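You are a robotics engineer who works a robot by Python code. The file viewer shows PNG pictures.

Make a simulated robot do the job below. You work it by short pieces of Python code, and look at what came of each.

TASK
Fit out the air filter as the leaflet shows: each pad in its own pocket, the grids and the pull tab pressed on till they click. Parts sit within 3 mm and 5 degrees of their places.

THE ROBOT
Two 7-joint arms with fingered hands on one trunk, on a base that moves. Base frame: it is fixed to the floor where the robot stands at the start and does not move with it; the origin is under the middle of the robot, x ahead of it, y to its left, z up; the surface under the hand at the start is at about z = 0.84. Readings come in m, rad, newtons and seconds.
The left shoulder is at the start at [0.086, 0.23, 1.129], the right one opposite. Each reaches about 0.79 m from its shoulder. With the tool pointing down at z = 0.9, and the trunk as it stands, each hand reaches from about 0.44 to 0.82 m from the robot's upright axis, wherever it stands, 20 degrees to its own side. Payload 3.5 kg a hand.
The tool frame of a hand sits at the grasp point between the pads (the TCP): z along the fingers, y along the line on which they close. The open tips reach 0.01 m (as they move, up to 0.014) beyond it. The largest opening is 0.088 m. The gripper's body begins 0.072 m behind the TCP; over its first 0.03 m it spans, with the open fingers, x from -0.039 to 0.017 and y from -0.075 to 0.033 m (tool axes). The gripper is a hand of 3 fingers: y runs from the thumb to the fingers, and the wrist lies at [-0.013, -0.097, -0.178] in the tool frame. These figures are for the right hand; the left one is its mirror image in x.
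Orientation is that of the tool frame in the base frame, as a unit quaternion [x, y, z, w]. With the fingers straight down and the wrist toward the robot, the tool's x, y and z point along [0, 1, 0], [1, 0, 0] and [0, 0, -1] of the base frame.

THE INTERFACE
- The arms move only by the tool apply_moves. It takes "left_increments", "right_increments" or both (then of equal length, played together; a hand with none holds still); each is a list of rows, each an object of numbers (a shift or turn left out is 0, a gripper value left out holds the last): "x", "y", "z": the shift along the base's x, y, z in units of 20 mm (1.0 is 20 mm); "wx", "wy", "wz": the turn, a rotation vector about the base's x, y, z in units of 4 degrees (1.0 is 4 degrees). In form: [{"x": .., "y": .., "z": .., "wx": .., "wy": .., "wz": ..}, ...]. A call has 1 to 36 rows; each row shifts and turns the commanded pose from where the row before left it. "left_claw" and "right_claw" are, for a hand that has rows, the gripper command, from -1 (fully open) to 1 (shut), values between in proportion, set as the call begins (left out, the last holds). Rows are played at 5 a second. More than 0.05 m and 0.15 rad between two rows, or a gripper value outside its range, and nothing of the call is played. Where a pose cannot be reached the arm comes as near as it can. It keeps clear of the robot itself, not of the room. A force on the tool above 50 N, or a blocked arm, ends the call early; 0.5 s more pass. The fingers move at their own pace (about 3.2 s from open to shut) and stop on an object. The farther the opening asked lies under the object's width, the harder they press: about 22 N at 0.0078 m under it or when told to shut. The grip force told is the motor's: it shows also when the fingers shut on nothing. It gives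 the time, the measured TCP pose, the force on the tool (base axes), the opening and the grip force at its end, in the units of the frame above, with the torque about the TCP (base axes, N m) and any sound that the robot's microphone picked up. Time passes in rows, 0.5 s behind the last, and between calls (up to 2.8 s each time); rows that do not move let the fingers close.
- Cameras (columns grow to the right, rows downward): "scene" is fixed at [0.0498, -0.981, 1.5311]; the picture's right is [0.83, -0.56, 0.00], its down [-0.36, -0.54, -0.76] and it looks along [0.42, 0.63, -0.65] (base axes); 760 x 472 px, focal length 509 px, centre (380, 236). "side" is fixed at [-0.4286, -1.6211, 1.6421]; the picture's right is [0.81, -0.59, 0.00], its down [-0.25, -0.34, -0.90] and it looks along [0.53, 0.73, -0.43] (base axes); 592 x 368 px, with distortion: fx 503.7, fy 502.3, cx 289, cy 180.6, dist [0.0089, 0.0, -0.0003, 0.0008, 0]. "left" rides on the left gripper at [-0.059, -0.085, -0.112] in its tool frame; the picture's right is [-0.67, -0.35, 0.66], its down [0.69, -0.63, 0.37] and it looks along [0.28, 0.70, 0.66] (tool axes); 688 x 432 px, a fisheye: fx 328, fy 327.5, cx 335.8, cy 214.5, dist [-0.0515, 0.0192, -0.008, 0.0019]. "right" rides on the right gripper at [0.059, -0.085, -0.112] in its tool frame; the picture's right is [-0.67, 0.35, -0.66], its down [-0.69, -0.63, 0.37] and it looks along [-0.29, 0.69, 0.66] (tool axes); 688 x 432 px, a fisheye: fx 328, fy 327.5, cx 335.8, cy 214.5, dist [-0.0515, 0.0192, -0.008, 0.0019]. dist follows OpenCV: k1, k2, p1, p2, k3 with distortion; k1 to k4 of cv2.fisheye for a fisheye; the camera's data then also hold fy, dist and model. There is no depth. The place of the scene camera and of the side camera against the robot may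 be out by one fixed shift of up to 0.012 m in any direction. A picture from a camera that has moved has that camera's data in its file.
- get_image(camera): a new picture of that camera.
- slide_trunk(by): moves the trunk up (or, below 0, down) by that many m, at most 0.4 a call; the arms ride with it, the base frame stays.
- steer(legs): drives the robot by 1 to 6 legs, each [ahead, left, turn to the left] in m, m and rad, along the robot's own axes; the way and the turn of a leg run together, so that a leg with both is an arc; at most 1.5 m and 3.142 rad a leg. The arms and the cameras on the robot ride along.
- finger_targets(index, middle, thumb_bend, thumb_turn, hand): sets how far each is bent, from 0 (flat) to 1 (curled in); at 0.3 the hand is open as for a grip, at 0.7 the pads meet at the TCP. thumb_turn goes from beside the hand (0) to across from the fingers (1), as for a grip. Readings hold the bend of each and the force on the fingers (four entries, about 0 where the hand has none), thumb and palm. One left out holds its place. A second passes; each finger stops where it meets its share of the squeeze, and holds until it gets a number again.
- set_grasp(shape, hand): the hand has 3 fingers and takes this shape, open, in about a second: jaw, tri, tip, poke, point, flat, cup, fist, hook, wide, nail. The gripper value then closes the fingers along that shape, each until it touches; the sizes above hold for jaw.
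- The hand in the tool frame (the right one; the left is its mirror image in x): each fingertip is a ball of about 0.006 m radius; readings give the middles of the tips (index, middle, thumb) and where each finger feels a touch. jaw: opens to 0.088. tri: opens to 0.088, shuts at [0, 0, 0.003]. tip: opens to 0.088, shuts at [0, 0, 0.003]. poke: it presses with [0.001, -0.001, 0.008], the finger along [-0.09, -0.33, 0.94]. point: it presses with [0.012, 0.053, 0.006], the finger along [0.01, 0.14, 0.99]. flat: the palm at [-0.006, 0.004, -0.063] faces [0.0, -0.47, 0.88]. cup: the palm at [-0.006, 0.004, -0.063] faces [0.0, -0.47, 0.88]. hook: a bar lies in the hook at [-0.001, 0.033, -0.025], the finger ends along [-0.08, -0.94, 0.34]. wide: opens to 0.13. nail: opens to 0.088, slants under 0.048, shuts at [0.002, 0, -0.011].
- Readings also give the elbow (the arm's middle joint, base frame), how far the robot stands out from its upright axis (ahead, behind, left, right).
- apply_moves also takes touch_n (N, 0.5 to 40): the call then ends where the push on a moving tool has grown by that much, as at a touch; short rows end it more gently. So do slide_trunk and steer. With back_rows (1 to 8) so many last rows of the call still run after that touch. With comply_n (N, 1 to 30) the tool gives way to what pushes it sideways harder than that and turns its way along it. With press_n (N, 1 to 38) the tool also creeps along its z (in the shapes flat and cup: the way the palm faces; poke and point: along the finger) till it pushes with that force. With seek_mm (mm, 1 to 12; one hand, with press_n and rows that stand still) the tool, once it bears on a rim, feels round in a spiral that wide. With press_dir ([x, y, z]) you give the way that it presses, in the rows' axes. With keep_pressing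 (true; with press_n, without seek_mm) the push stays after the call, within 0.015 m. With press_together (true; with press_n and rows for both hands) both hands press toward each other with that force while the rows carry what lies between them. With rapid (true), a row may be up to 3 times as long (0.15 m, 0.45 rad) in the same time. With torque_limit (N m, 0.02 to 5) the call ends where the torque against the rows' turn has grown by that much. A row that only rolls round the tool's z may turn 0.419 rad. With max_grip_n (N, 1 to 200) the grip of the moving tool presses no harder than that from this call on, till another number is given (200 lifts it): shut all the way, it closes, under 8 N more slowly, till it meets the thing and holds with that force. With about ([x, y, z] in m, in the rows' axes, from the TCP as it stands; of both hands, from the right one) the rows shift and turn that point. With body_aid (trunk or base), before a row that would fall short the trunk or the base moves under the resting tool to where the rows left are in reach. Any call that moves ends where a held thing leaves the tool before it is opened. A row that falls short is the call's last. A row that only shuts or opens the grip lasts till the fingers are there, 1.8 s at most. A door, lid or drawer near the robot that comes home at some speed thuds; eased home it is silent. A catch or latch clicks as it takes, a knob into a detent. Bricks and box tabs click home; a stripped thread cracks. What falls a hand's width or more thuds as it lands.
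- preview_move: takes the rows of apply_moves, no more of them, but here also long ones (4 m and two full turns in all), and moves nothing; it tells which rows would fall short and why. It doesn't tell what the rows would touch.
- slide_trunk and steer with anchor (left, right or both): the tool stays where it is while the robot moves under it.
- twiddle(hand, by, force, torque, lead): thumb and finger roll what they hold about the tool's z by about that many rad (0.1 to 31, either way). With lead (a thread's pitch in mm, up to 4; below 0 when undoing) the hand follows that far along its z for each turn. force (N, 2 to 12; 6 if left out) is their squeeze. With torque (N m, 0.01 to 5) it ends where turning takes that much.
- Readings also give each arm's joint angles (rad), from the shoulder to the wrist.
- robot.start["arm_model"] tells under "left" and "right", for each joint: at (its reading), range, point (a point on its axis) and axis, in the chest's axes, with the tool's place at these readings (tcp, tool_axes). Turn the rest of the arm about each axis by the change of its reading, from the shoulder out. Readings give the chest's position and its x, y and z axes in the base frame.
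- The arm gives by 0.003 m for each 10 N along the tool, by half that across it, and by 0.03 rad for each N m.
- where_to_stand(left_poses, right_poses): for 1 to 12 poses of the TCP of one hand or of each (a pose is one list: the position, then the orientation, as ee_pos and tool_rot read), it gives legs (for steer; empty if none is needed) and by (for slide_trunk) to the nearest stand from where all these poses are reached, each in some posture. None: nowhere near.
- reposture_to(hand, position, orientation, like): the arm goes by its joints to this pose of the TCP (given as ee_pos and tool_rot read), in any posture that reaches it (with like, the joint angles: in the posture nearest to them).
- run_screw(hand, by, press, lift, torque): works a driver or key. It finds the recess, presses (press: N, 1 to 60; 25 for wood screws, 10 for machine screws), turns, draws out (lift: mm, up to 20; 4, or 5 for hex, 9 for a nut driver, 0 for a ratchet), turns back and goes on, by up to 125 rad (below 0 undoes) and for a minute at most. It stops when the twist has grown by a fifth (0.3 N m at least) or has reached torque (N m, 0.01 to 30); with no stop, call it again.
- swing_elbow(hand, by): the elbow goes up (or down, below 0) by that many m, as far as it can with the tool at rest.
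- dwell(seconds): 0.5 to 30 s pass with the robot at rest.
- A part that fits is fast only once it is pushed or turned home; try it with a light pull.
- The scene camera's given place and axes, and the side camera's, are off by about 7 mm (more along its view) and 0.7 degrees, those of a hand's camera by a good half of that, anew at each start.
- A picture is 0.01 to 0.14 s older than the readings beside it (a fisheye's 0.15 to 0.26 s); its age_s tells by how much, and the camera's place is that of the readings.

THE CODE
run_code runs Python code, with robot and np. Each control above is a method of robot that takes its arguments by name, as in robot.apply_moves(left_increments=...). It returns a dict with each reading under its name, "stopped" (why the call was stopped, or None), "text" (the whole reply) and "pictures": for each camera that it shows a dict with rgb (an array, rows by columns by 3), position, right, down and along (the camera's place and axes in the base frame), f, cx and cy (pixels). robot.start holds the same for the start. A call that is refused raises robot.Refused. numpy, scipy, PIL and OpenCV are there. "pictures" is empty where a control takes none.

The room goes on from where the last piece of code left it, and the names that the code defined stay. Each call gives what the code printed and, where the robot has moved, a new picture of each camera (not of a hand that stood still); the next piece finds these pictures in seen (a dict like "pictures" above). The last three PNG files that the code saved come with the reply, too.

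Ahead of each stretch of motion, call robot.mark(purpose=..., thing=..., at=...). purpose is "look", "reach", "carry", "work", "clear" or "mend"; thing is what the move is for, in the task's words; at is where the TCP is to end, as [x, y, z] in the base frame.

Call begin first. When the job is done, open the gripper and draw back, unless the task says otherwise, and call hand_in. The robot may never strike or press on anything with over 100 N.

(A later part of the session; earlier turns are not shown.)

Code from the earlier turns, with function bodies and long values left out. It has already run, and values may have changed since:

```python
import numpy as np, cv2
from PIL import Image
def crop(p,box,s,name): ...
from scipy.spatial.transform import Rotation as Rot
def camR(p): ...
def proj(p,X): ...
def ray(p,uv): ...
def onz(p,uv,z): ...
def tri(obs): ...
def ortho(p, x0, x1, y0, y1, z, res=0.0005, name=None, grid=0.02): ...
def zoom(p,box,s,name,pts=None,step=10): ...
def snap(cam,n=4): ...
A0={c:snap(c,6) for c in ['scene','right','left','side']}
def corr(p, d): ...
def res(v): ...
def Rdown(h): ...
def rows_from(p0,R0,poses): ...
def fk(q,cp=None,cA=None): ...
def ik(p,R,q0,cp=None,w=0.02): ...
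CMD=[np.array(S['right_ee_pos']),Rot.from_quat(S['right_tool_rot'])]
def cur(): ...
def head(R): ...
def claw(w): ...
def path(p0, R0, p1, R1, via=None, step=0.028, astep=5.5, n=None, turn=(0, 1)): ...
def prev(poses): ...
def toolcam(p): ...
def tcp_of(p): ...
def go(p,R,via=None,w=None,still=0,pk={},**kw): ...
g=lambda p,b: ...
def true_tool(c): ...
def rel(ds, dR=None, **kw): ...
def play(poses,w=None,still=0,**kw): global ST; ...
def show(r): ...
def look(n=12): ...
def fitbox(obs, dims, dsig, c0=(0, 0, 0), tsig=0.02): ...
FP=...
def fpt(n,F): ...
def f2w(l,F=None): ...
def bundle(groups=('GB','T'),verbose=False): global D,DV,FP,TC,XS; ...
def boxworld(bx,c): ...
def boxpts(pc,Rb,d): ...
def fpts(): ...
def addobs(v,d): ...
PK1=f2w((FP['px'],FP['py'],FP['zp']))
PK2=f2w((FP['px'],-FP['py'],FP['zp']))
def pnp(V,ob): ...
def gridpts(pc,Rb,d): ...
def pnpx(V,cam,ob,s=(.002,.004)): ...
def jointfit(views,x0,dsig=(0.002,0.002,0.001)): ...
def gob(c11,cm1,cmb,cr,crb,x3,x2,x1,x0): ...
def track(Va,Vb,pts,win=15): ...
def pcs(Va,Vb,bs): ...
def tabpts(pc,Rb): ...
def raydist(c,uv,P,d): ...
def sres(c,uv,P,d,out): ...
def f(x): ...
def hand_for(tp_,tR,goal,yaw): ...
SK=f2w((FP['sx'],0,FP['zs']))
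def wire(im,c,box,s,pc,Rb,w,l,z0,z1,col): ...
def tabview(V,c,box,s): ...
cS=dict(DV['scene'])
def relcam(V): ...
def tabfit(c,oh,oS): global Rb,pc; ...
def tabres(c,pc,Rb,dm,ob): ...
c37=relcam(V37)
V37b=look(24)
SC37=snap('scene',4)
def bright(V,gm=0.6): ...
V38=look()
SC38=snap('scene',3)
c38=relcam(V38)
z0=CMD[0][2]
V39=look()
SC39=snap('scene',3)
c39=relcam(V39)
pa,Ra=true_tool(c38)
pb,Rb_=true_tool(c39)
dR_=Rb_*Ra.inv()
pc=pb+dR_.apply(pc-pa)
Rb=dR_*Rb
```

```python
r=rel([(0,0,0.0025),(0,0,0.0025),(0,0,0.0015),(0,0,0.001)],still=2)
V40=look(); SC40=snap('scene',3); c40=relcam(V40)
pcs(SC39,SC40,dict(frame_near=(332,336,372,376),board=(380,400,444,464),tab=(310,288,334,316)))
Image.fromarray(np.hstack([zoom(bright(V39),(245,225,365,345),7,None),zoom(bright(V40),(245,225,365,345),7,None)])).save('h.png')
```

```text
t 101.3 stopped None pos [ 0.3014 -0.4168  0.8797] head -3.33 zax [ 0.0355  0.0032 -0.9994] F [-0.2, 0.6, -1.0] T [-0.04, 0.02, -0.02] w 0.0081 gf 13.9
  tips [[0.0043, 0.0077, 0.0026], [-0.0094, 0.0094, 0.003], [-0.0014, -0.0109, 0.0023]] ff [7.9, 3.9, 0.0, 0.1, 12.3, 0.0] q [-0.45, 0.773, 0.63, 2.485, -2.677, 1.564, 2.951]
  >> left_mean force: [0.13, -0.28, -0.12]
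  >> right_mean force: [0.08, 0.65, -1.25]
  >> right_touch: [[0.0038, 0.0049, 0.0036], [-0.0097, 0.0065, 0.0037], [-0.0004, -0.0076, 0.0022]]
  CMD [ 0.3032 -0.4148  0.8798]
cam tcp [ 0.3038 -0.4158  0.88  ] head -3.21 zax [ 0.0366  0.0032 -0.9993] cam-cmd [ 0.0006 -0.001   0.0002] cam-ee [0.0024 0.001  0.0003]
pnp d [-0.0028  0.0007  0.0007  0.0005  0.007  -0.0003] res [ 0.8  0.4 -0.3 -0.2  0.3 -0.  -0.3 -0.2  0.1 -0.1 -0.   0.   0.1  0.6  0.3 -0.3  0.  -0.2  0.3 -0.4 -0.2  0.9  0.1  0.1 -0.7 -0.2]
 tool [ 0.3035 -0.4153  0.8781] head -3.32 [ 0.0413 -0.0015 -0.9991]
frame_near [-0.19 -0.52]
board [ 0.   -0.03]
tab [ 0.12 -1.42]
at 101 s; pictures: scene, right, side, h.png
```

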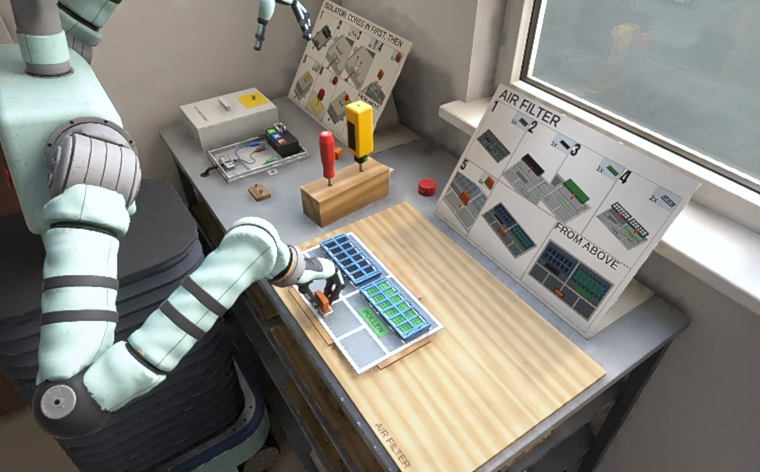

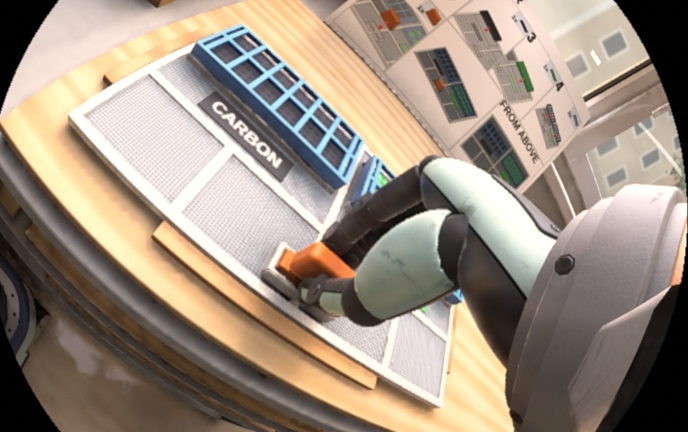

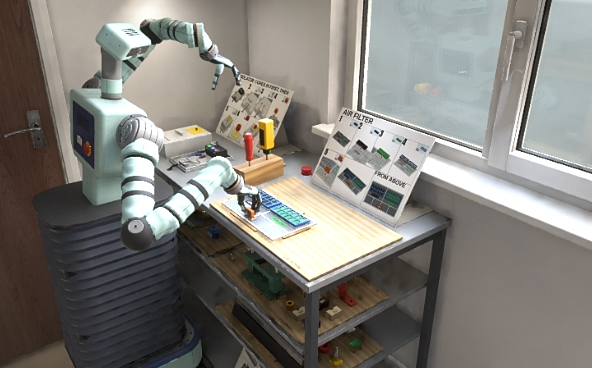

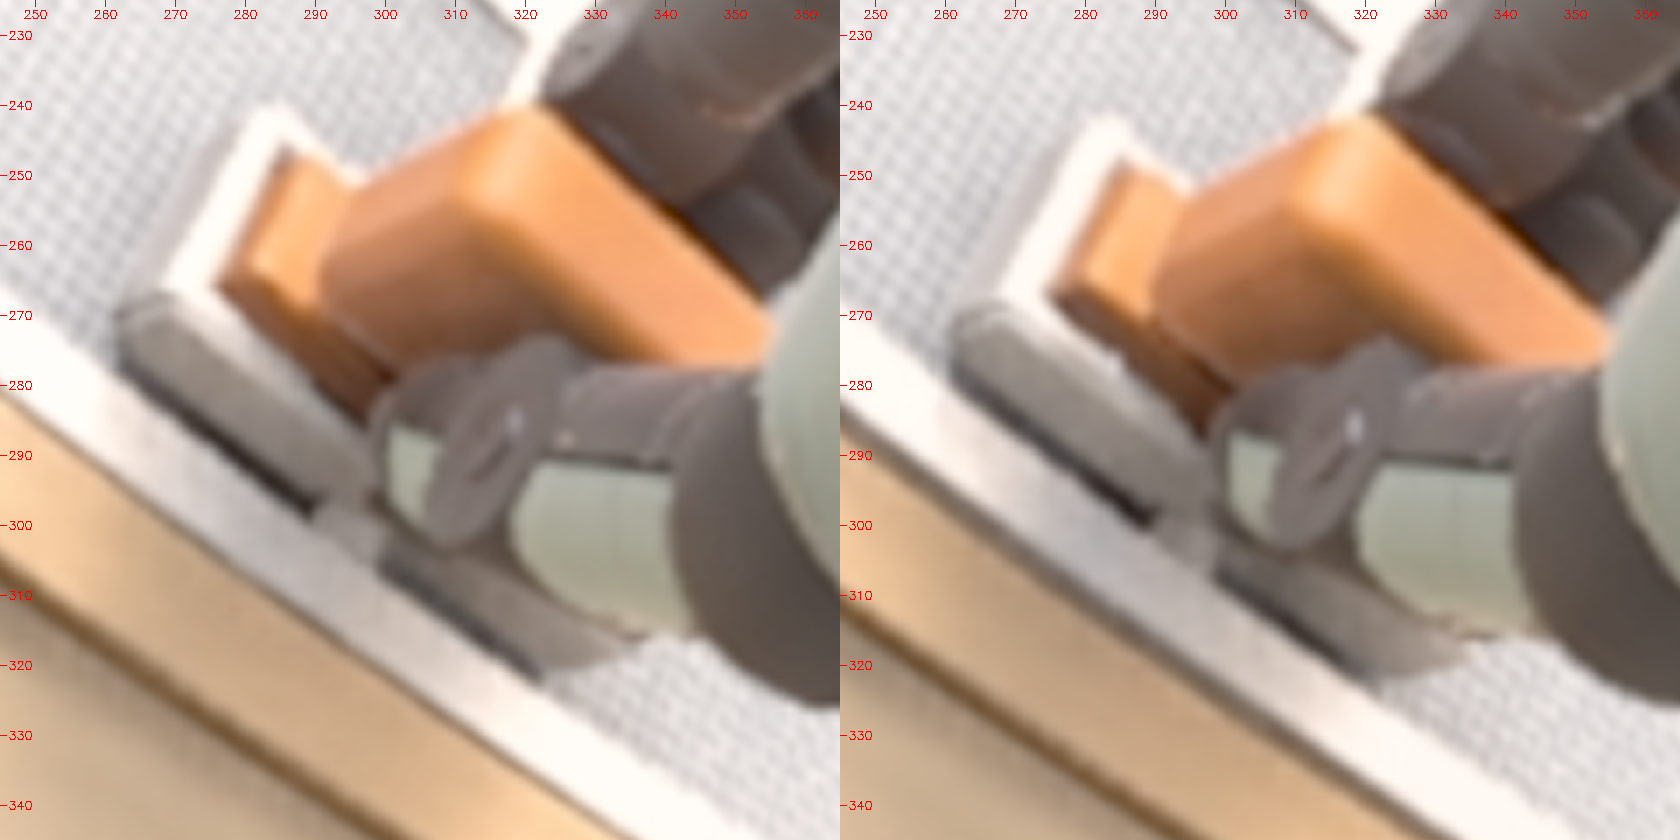

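```python
r=rel([(0,0,-0.0016),(0,0,-0.0014)])
tgt=np.array([0.36,-0.53,1.0])
robot.mark(purpose='clear',thing='pull tab',at=[0.36,-0.53,1.0])
ps=[(CMD[0].copy(),CMD[1])]*3+path(CMD[0],CMD[1],tgt,Rdown(12),via=[CMD[0]+[0.001,-0.015,0.04],CMD[0]+[0.015,-0.05,0.08]],step=0.024,turn=(0.1,1))
t=robot.preview_move(right_increments=rows_from(CMD[0],CMD[1],ps))['text']; print(t)
if t.startswith('every'):
    play(ps,w=0.088,still=1,max_grip_n=200)
    V41=look(); SC41=snap('scene',4); SD41=snap('side',3)
    zoom(V41,(0,40,420,432),3,'a.png',step=50)
    zoom(SC41,(265,220,455,385),6.5,'b.png')
    Image.fromarray(np.clip(np.abs(SC41['rgb'].astype(int)-A0['scene']['rgb'])*3,0,255).astype(np.uint8)).save('c.png')
```

```text
t 102.0 stopped None pos [ 0.3001 -0.4167  0.8762] head -3.33 zax [ 0.0355  0.0032 -0.9994] F [-0.5, 0.9, 2.1] T [0.03, 0.01, -0.01] w 0.0081 gf 13.6
  tips [[0.0043, 0.0077, 0.0026], [-0.0094, 0.0094, 0.003], [-0.0014, -0.0109, 0.0023]] ff [8.5, 4.2, 0.0, 0.0, 13.0, 0.1] q [-0.452, 0.764, 0.625, 2.484, -2.681, 1.557, 2.946]
  >> right_touch: [[0.0042, 0.0053, 0.0035], [-0.0094, 0.0055, 0.0025], [-0.0004, -0.0075, 0.0016]]
  CMD [ 0.3032 -0.4148  0.8768]
every row is in reach
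right fingertips at the last pose, as now bent (base frame): [[0.364, -0.527, 0.996], [0.368, -0.539, 0.996], [0.347, -0.536, 0.997]]
t 106.8 stopped None pos [ 0.357  -0.5347  0.9993] head 12.18 zax [-0.0019  0.0041 -1.    ] F [0.2, 0.9, -0.1] T [-0.03, 0.07, 0.0] w 0.0808 gf 0.0
  tips [[0.0044, 0.0493, 0.0018], [-0.0097, 0.0493, 0.0026], [-0.0011, -0.0506, 0.0009]] ff [0.0, 0.0, 0.1, 0.1, 0.0, 0.0] q [-0.297, 1.213, 0.901, 1.899, -2.126, 1.723, 2.409]
  CMD [ 0.36 -0.53  1.  ]
cam tcp [ 0.3576 -0.532   0.9991] head 12.09 zax [-0.0011  0.0006 -1.    ] cam-cmd [-0.0024 -0.002  -0.0009] cam-ee [ 0.0006  0.0027 -0.0002]
at 109 s; pictures: scene, right, side, a.png, b.png, c.png
```

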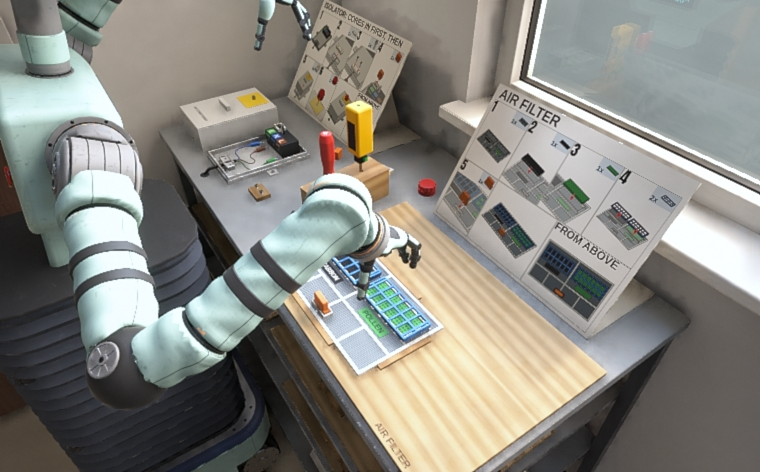

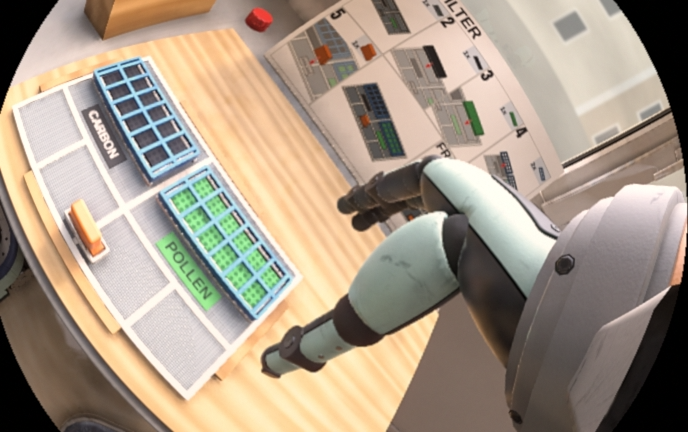

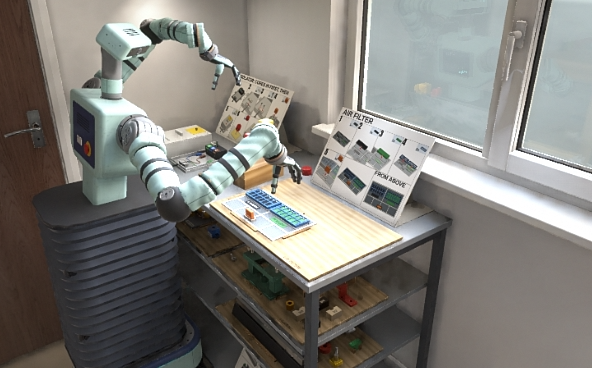

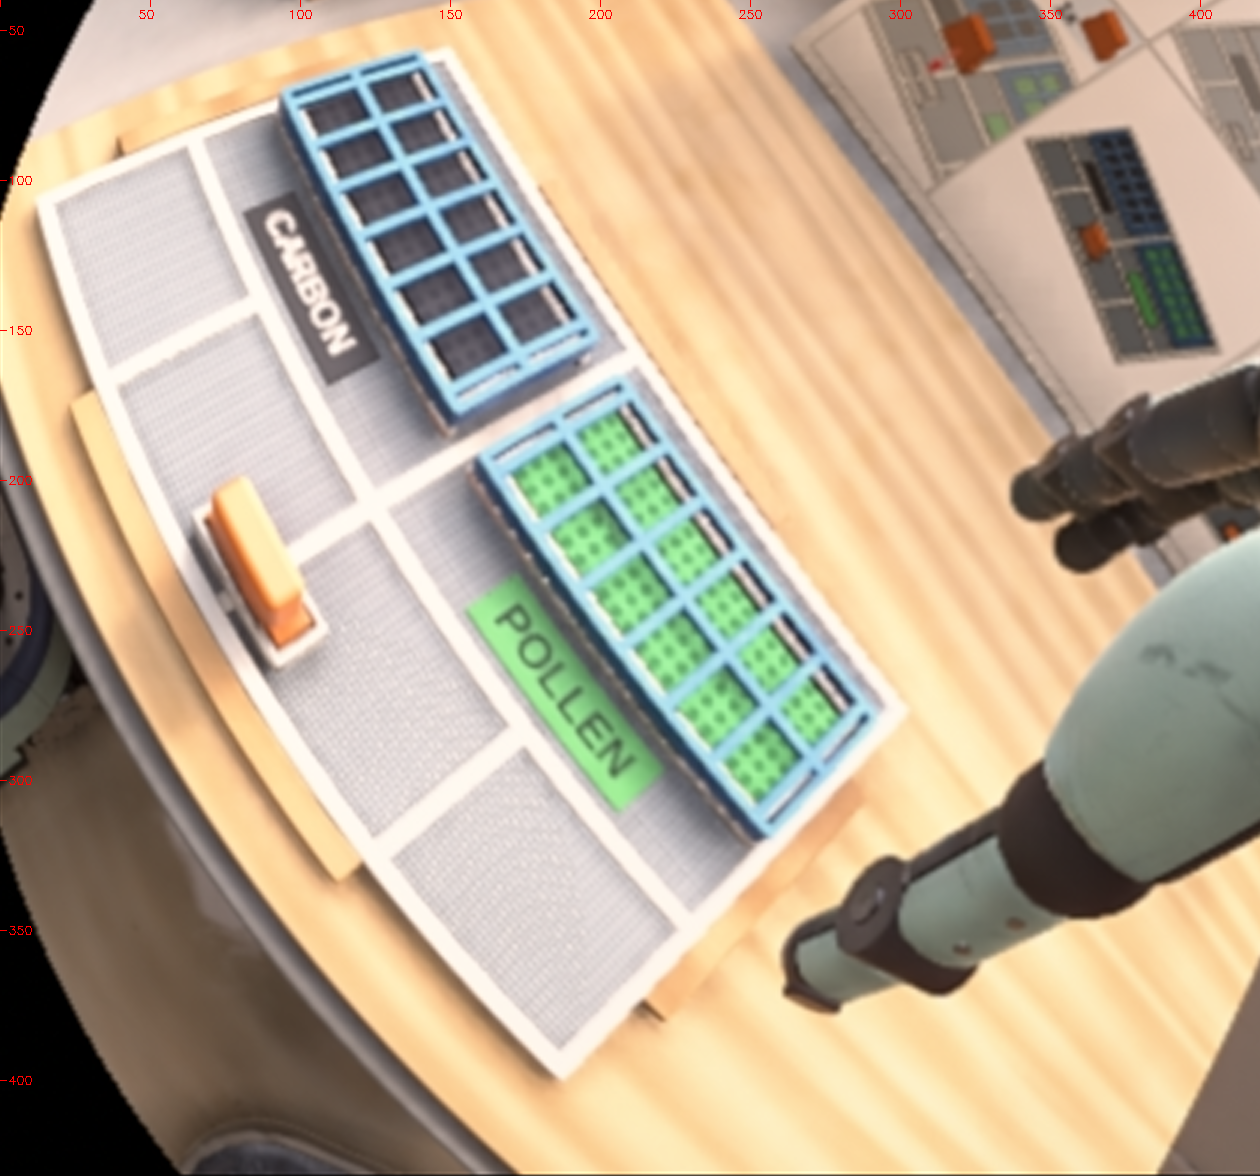

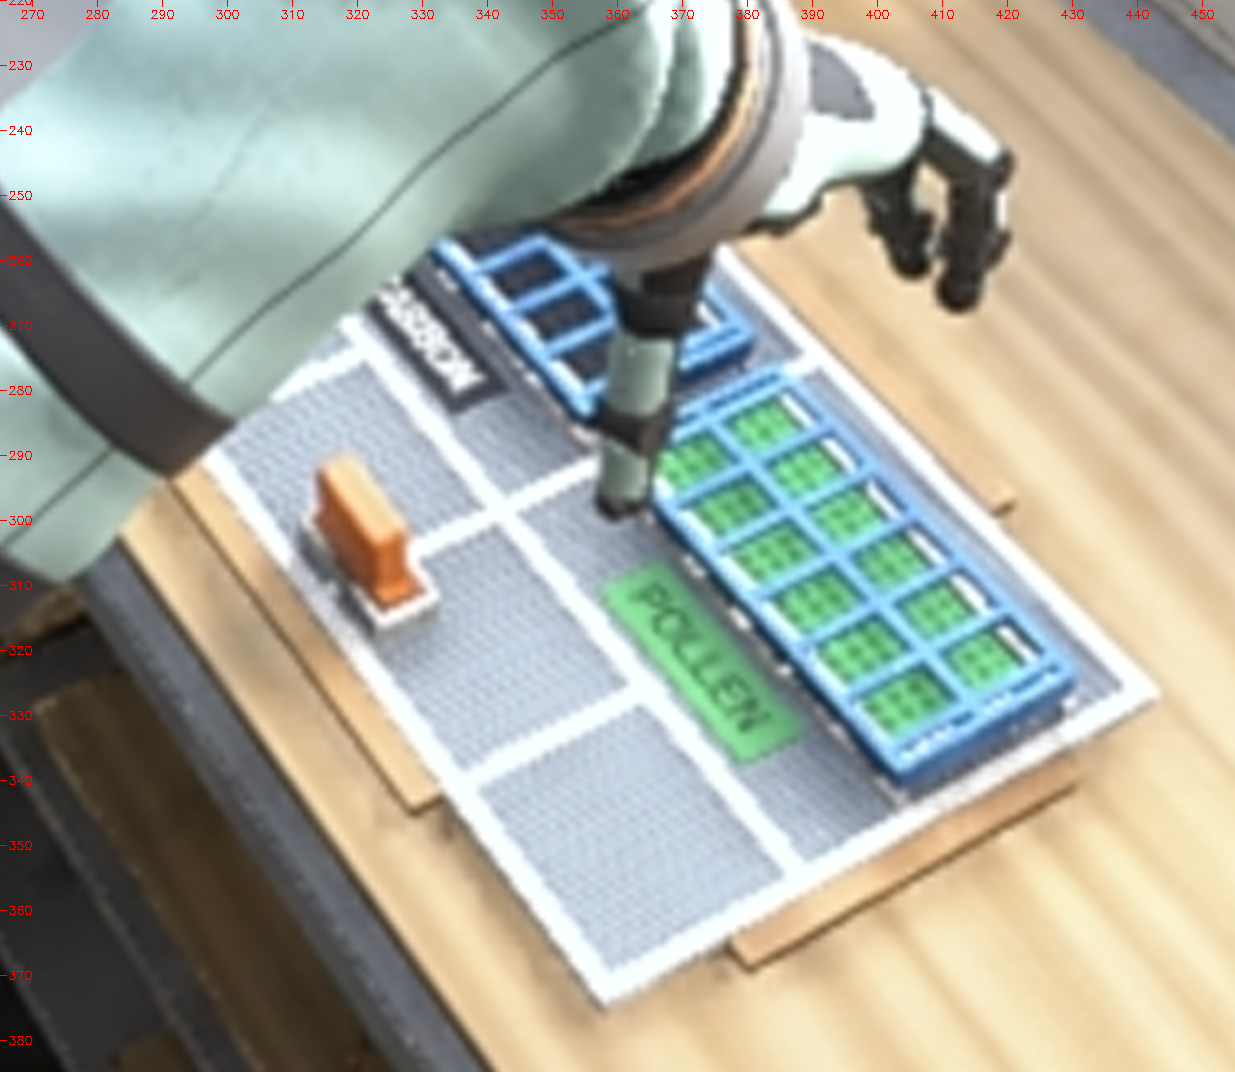

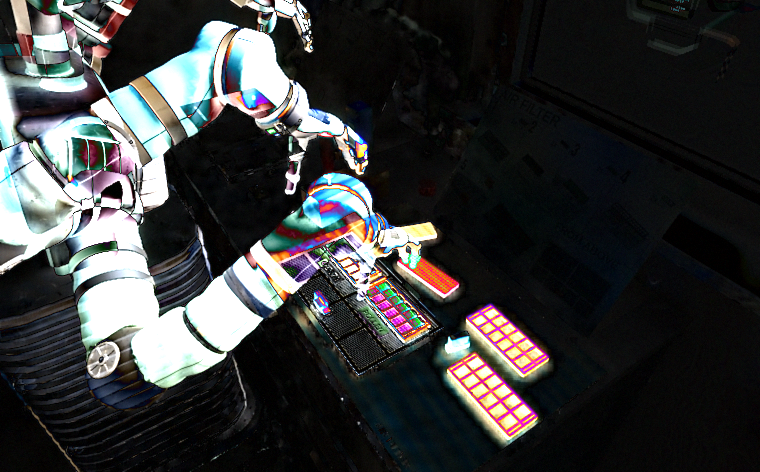

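```python
V42=look(); SC42=snap('scene',3)
c42=pnp(V42,dict(F2=(12.3,106.7),F3=(187.3,400),F4=(302.7,277.5),F1=(150.5,55.3),L2=(81.3,110.3),L3=(110.3,168),M2=(155.5,242.7),M3=(207,310.5),M4=(221.3,297.3)))
I=Rot.from_euler('z',FP['yaw'])
def ideal(V,c,box,s):
    im=zoom(V,box,s,None,step=50)
    for P_ in (PK1,PK2): wire(im,c,box,s,np.r_[P_[:2],0.8722],I,0.0567,0.135,0,0,(255,0,0))
    wire(im,c,box,s,np.r_[SK[:2],0.858],I,0.011,0.033,0.011,0.031,(0,0,255)); return im
Image.fromarray(np.hstack([ideal(V42,c42,(50,40,310,340),3.5),ideal(SC42,cS,(300,225,440,375),7)])).save('final.png')
```

```text
cam tcp [ 0.3577 -0.532   0.9991] head 12.09 zax [-0.001   0.0006 -1.    ] cam-cmd [-0.0023 -0.002  -0.0009] cam-ee [ 0.0007  0.0027 -0.0002]
pnp d [ 0.0003 -0.0018 -0.001  -0.0001  0.0005 -0.0003] res [-0.4 -0.6 -0.1  0.4  0.6 -0.4  0.   0.6  0.4  0.2 -0.2  0.2  0.2  0.2 -0.6 -0.1  0.  -0.6]
 tool [ 0.358  -0.5307  1.0006] head 12.09 [-0.0007  0.     -1.    ]
at 113 s; pictures: final.png
```

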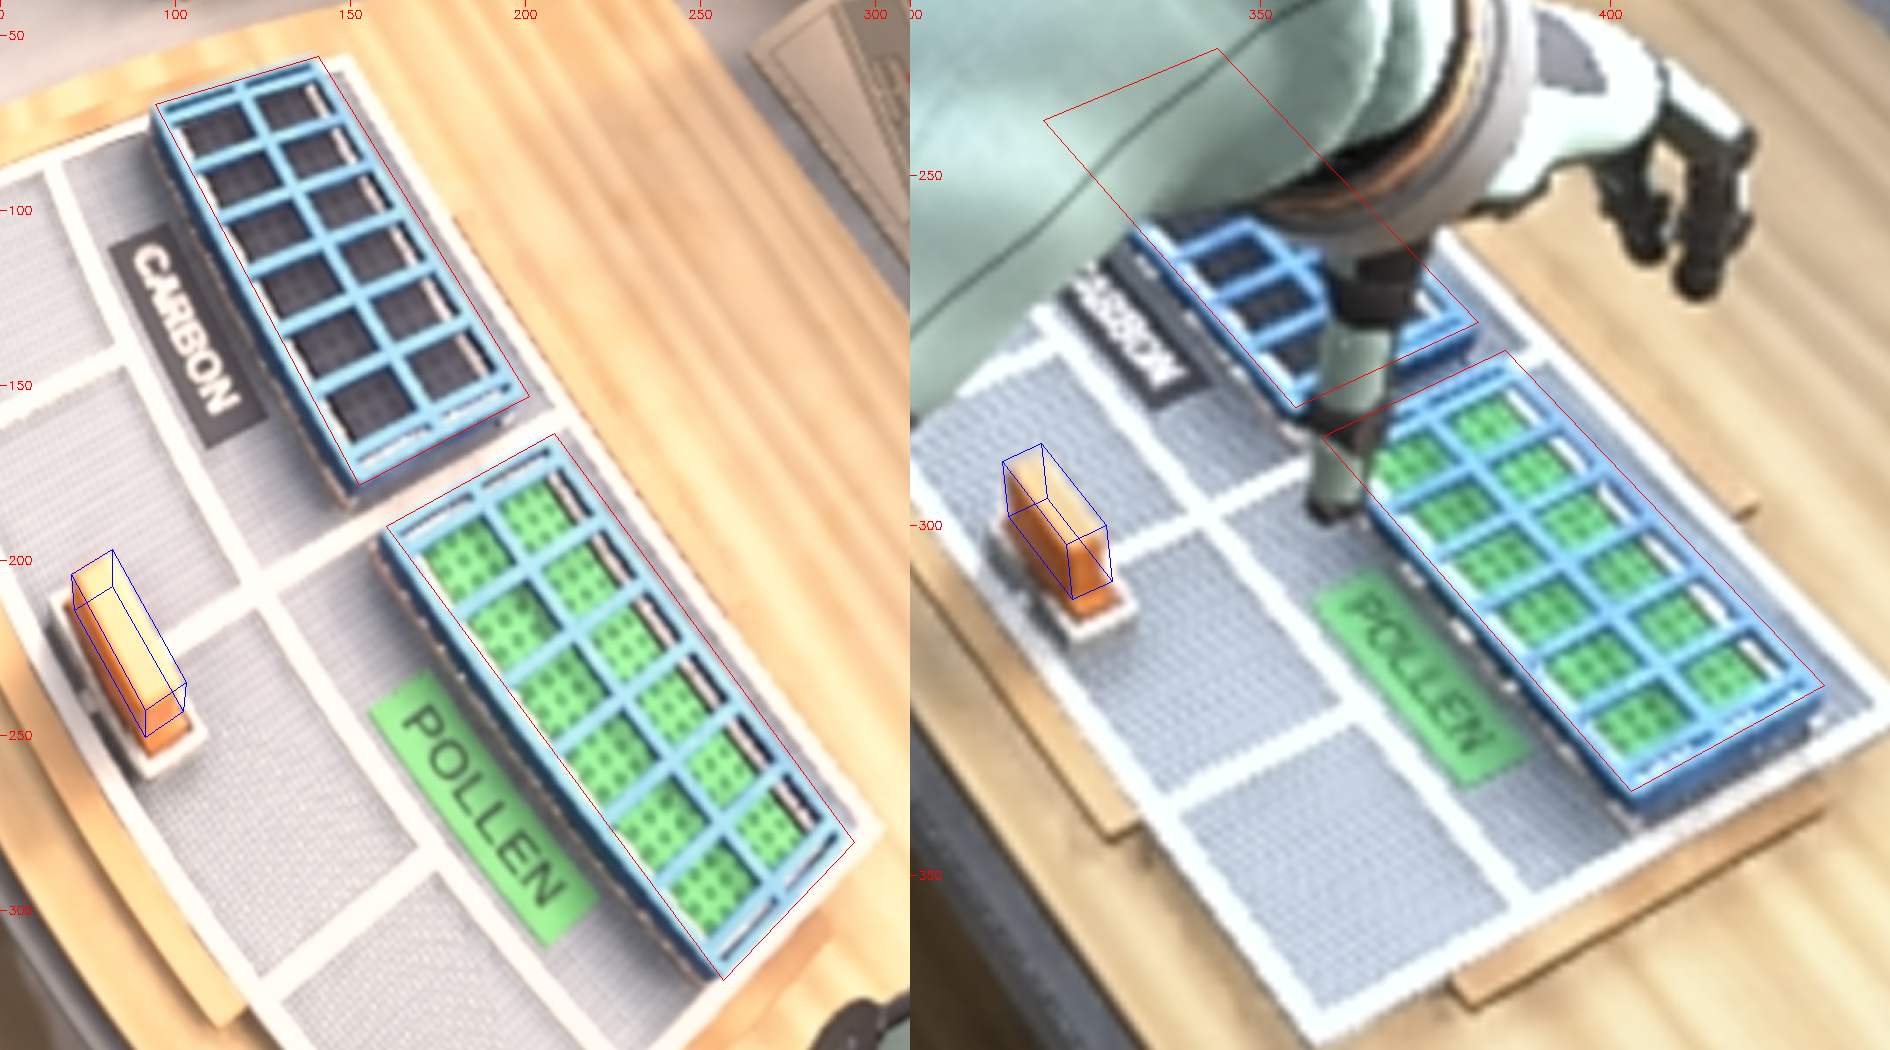

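Request:
hand_in()

```text
Handed in.
```

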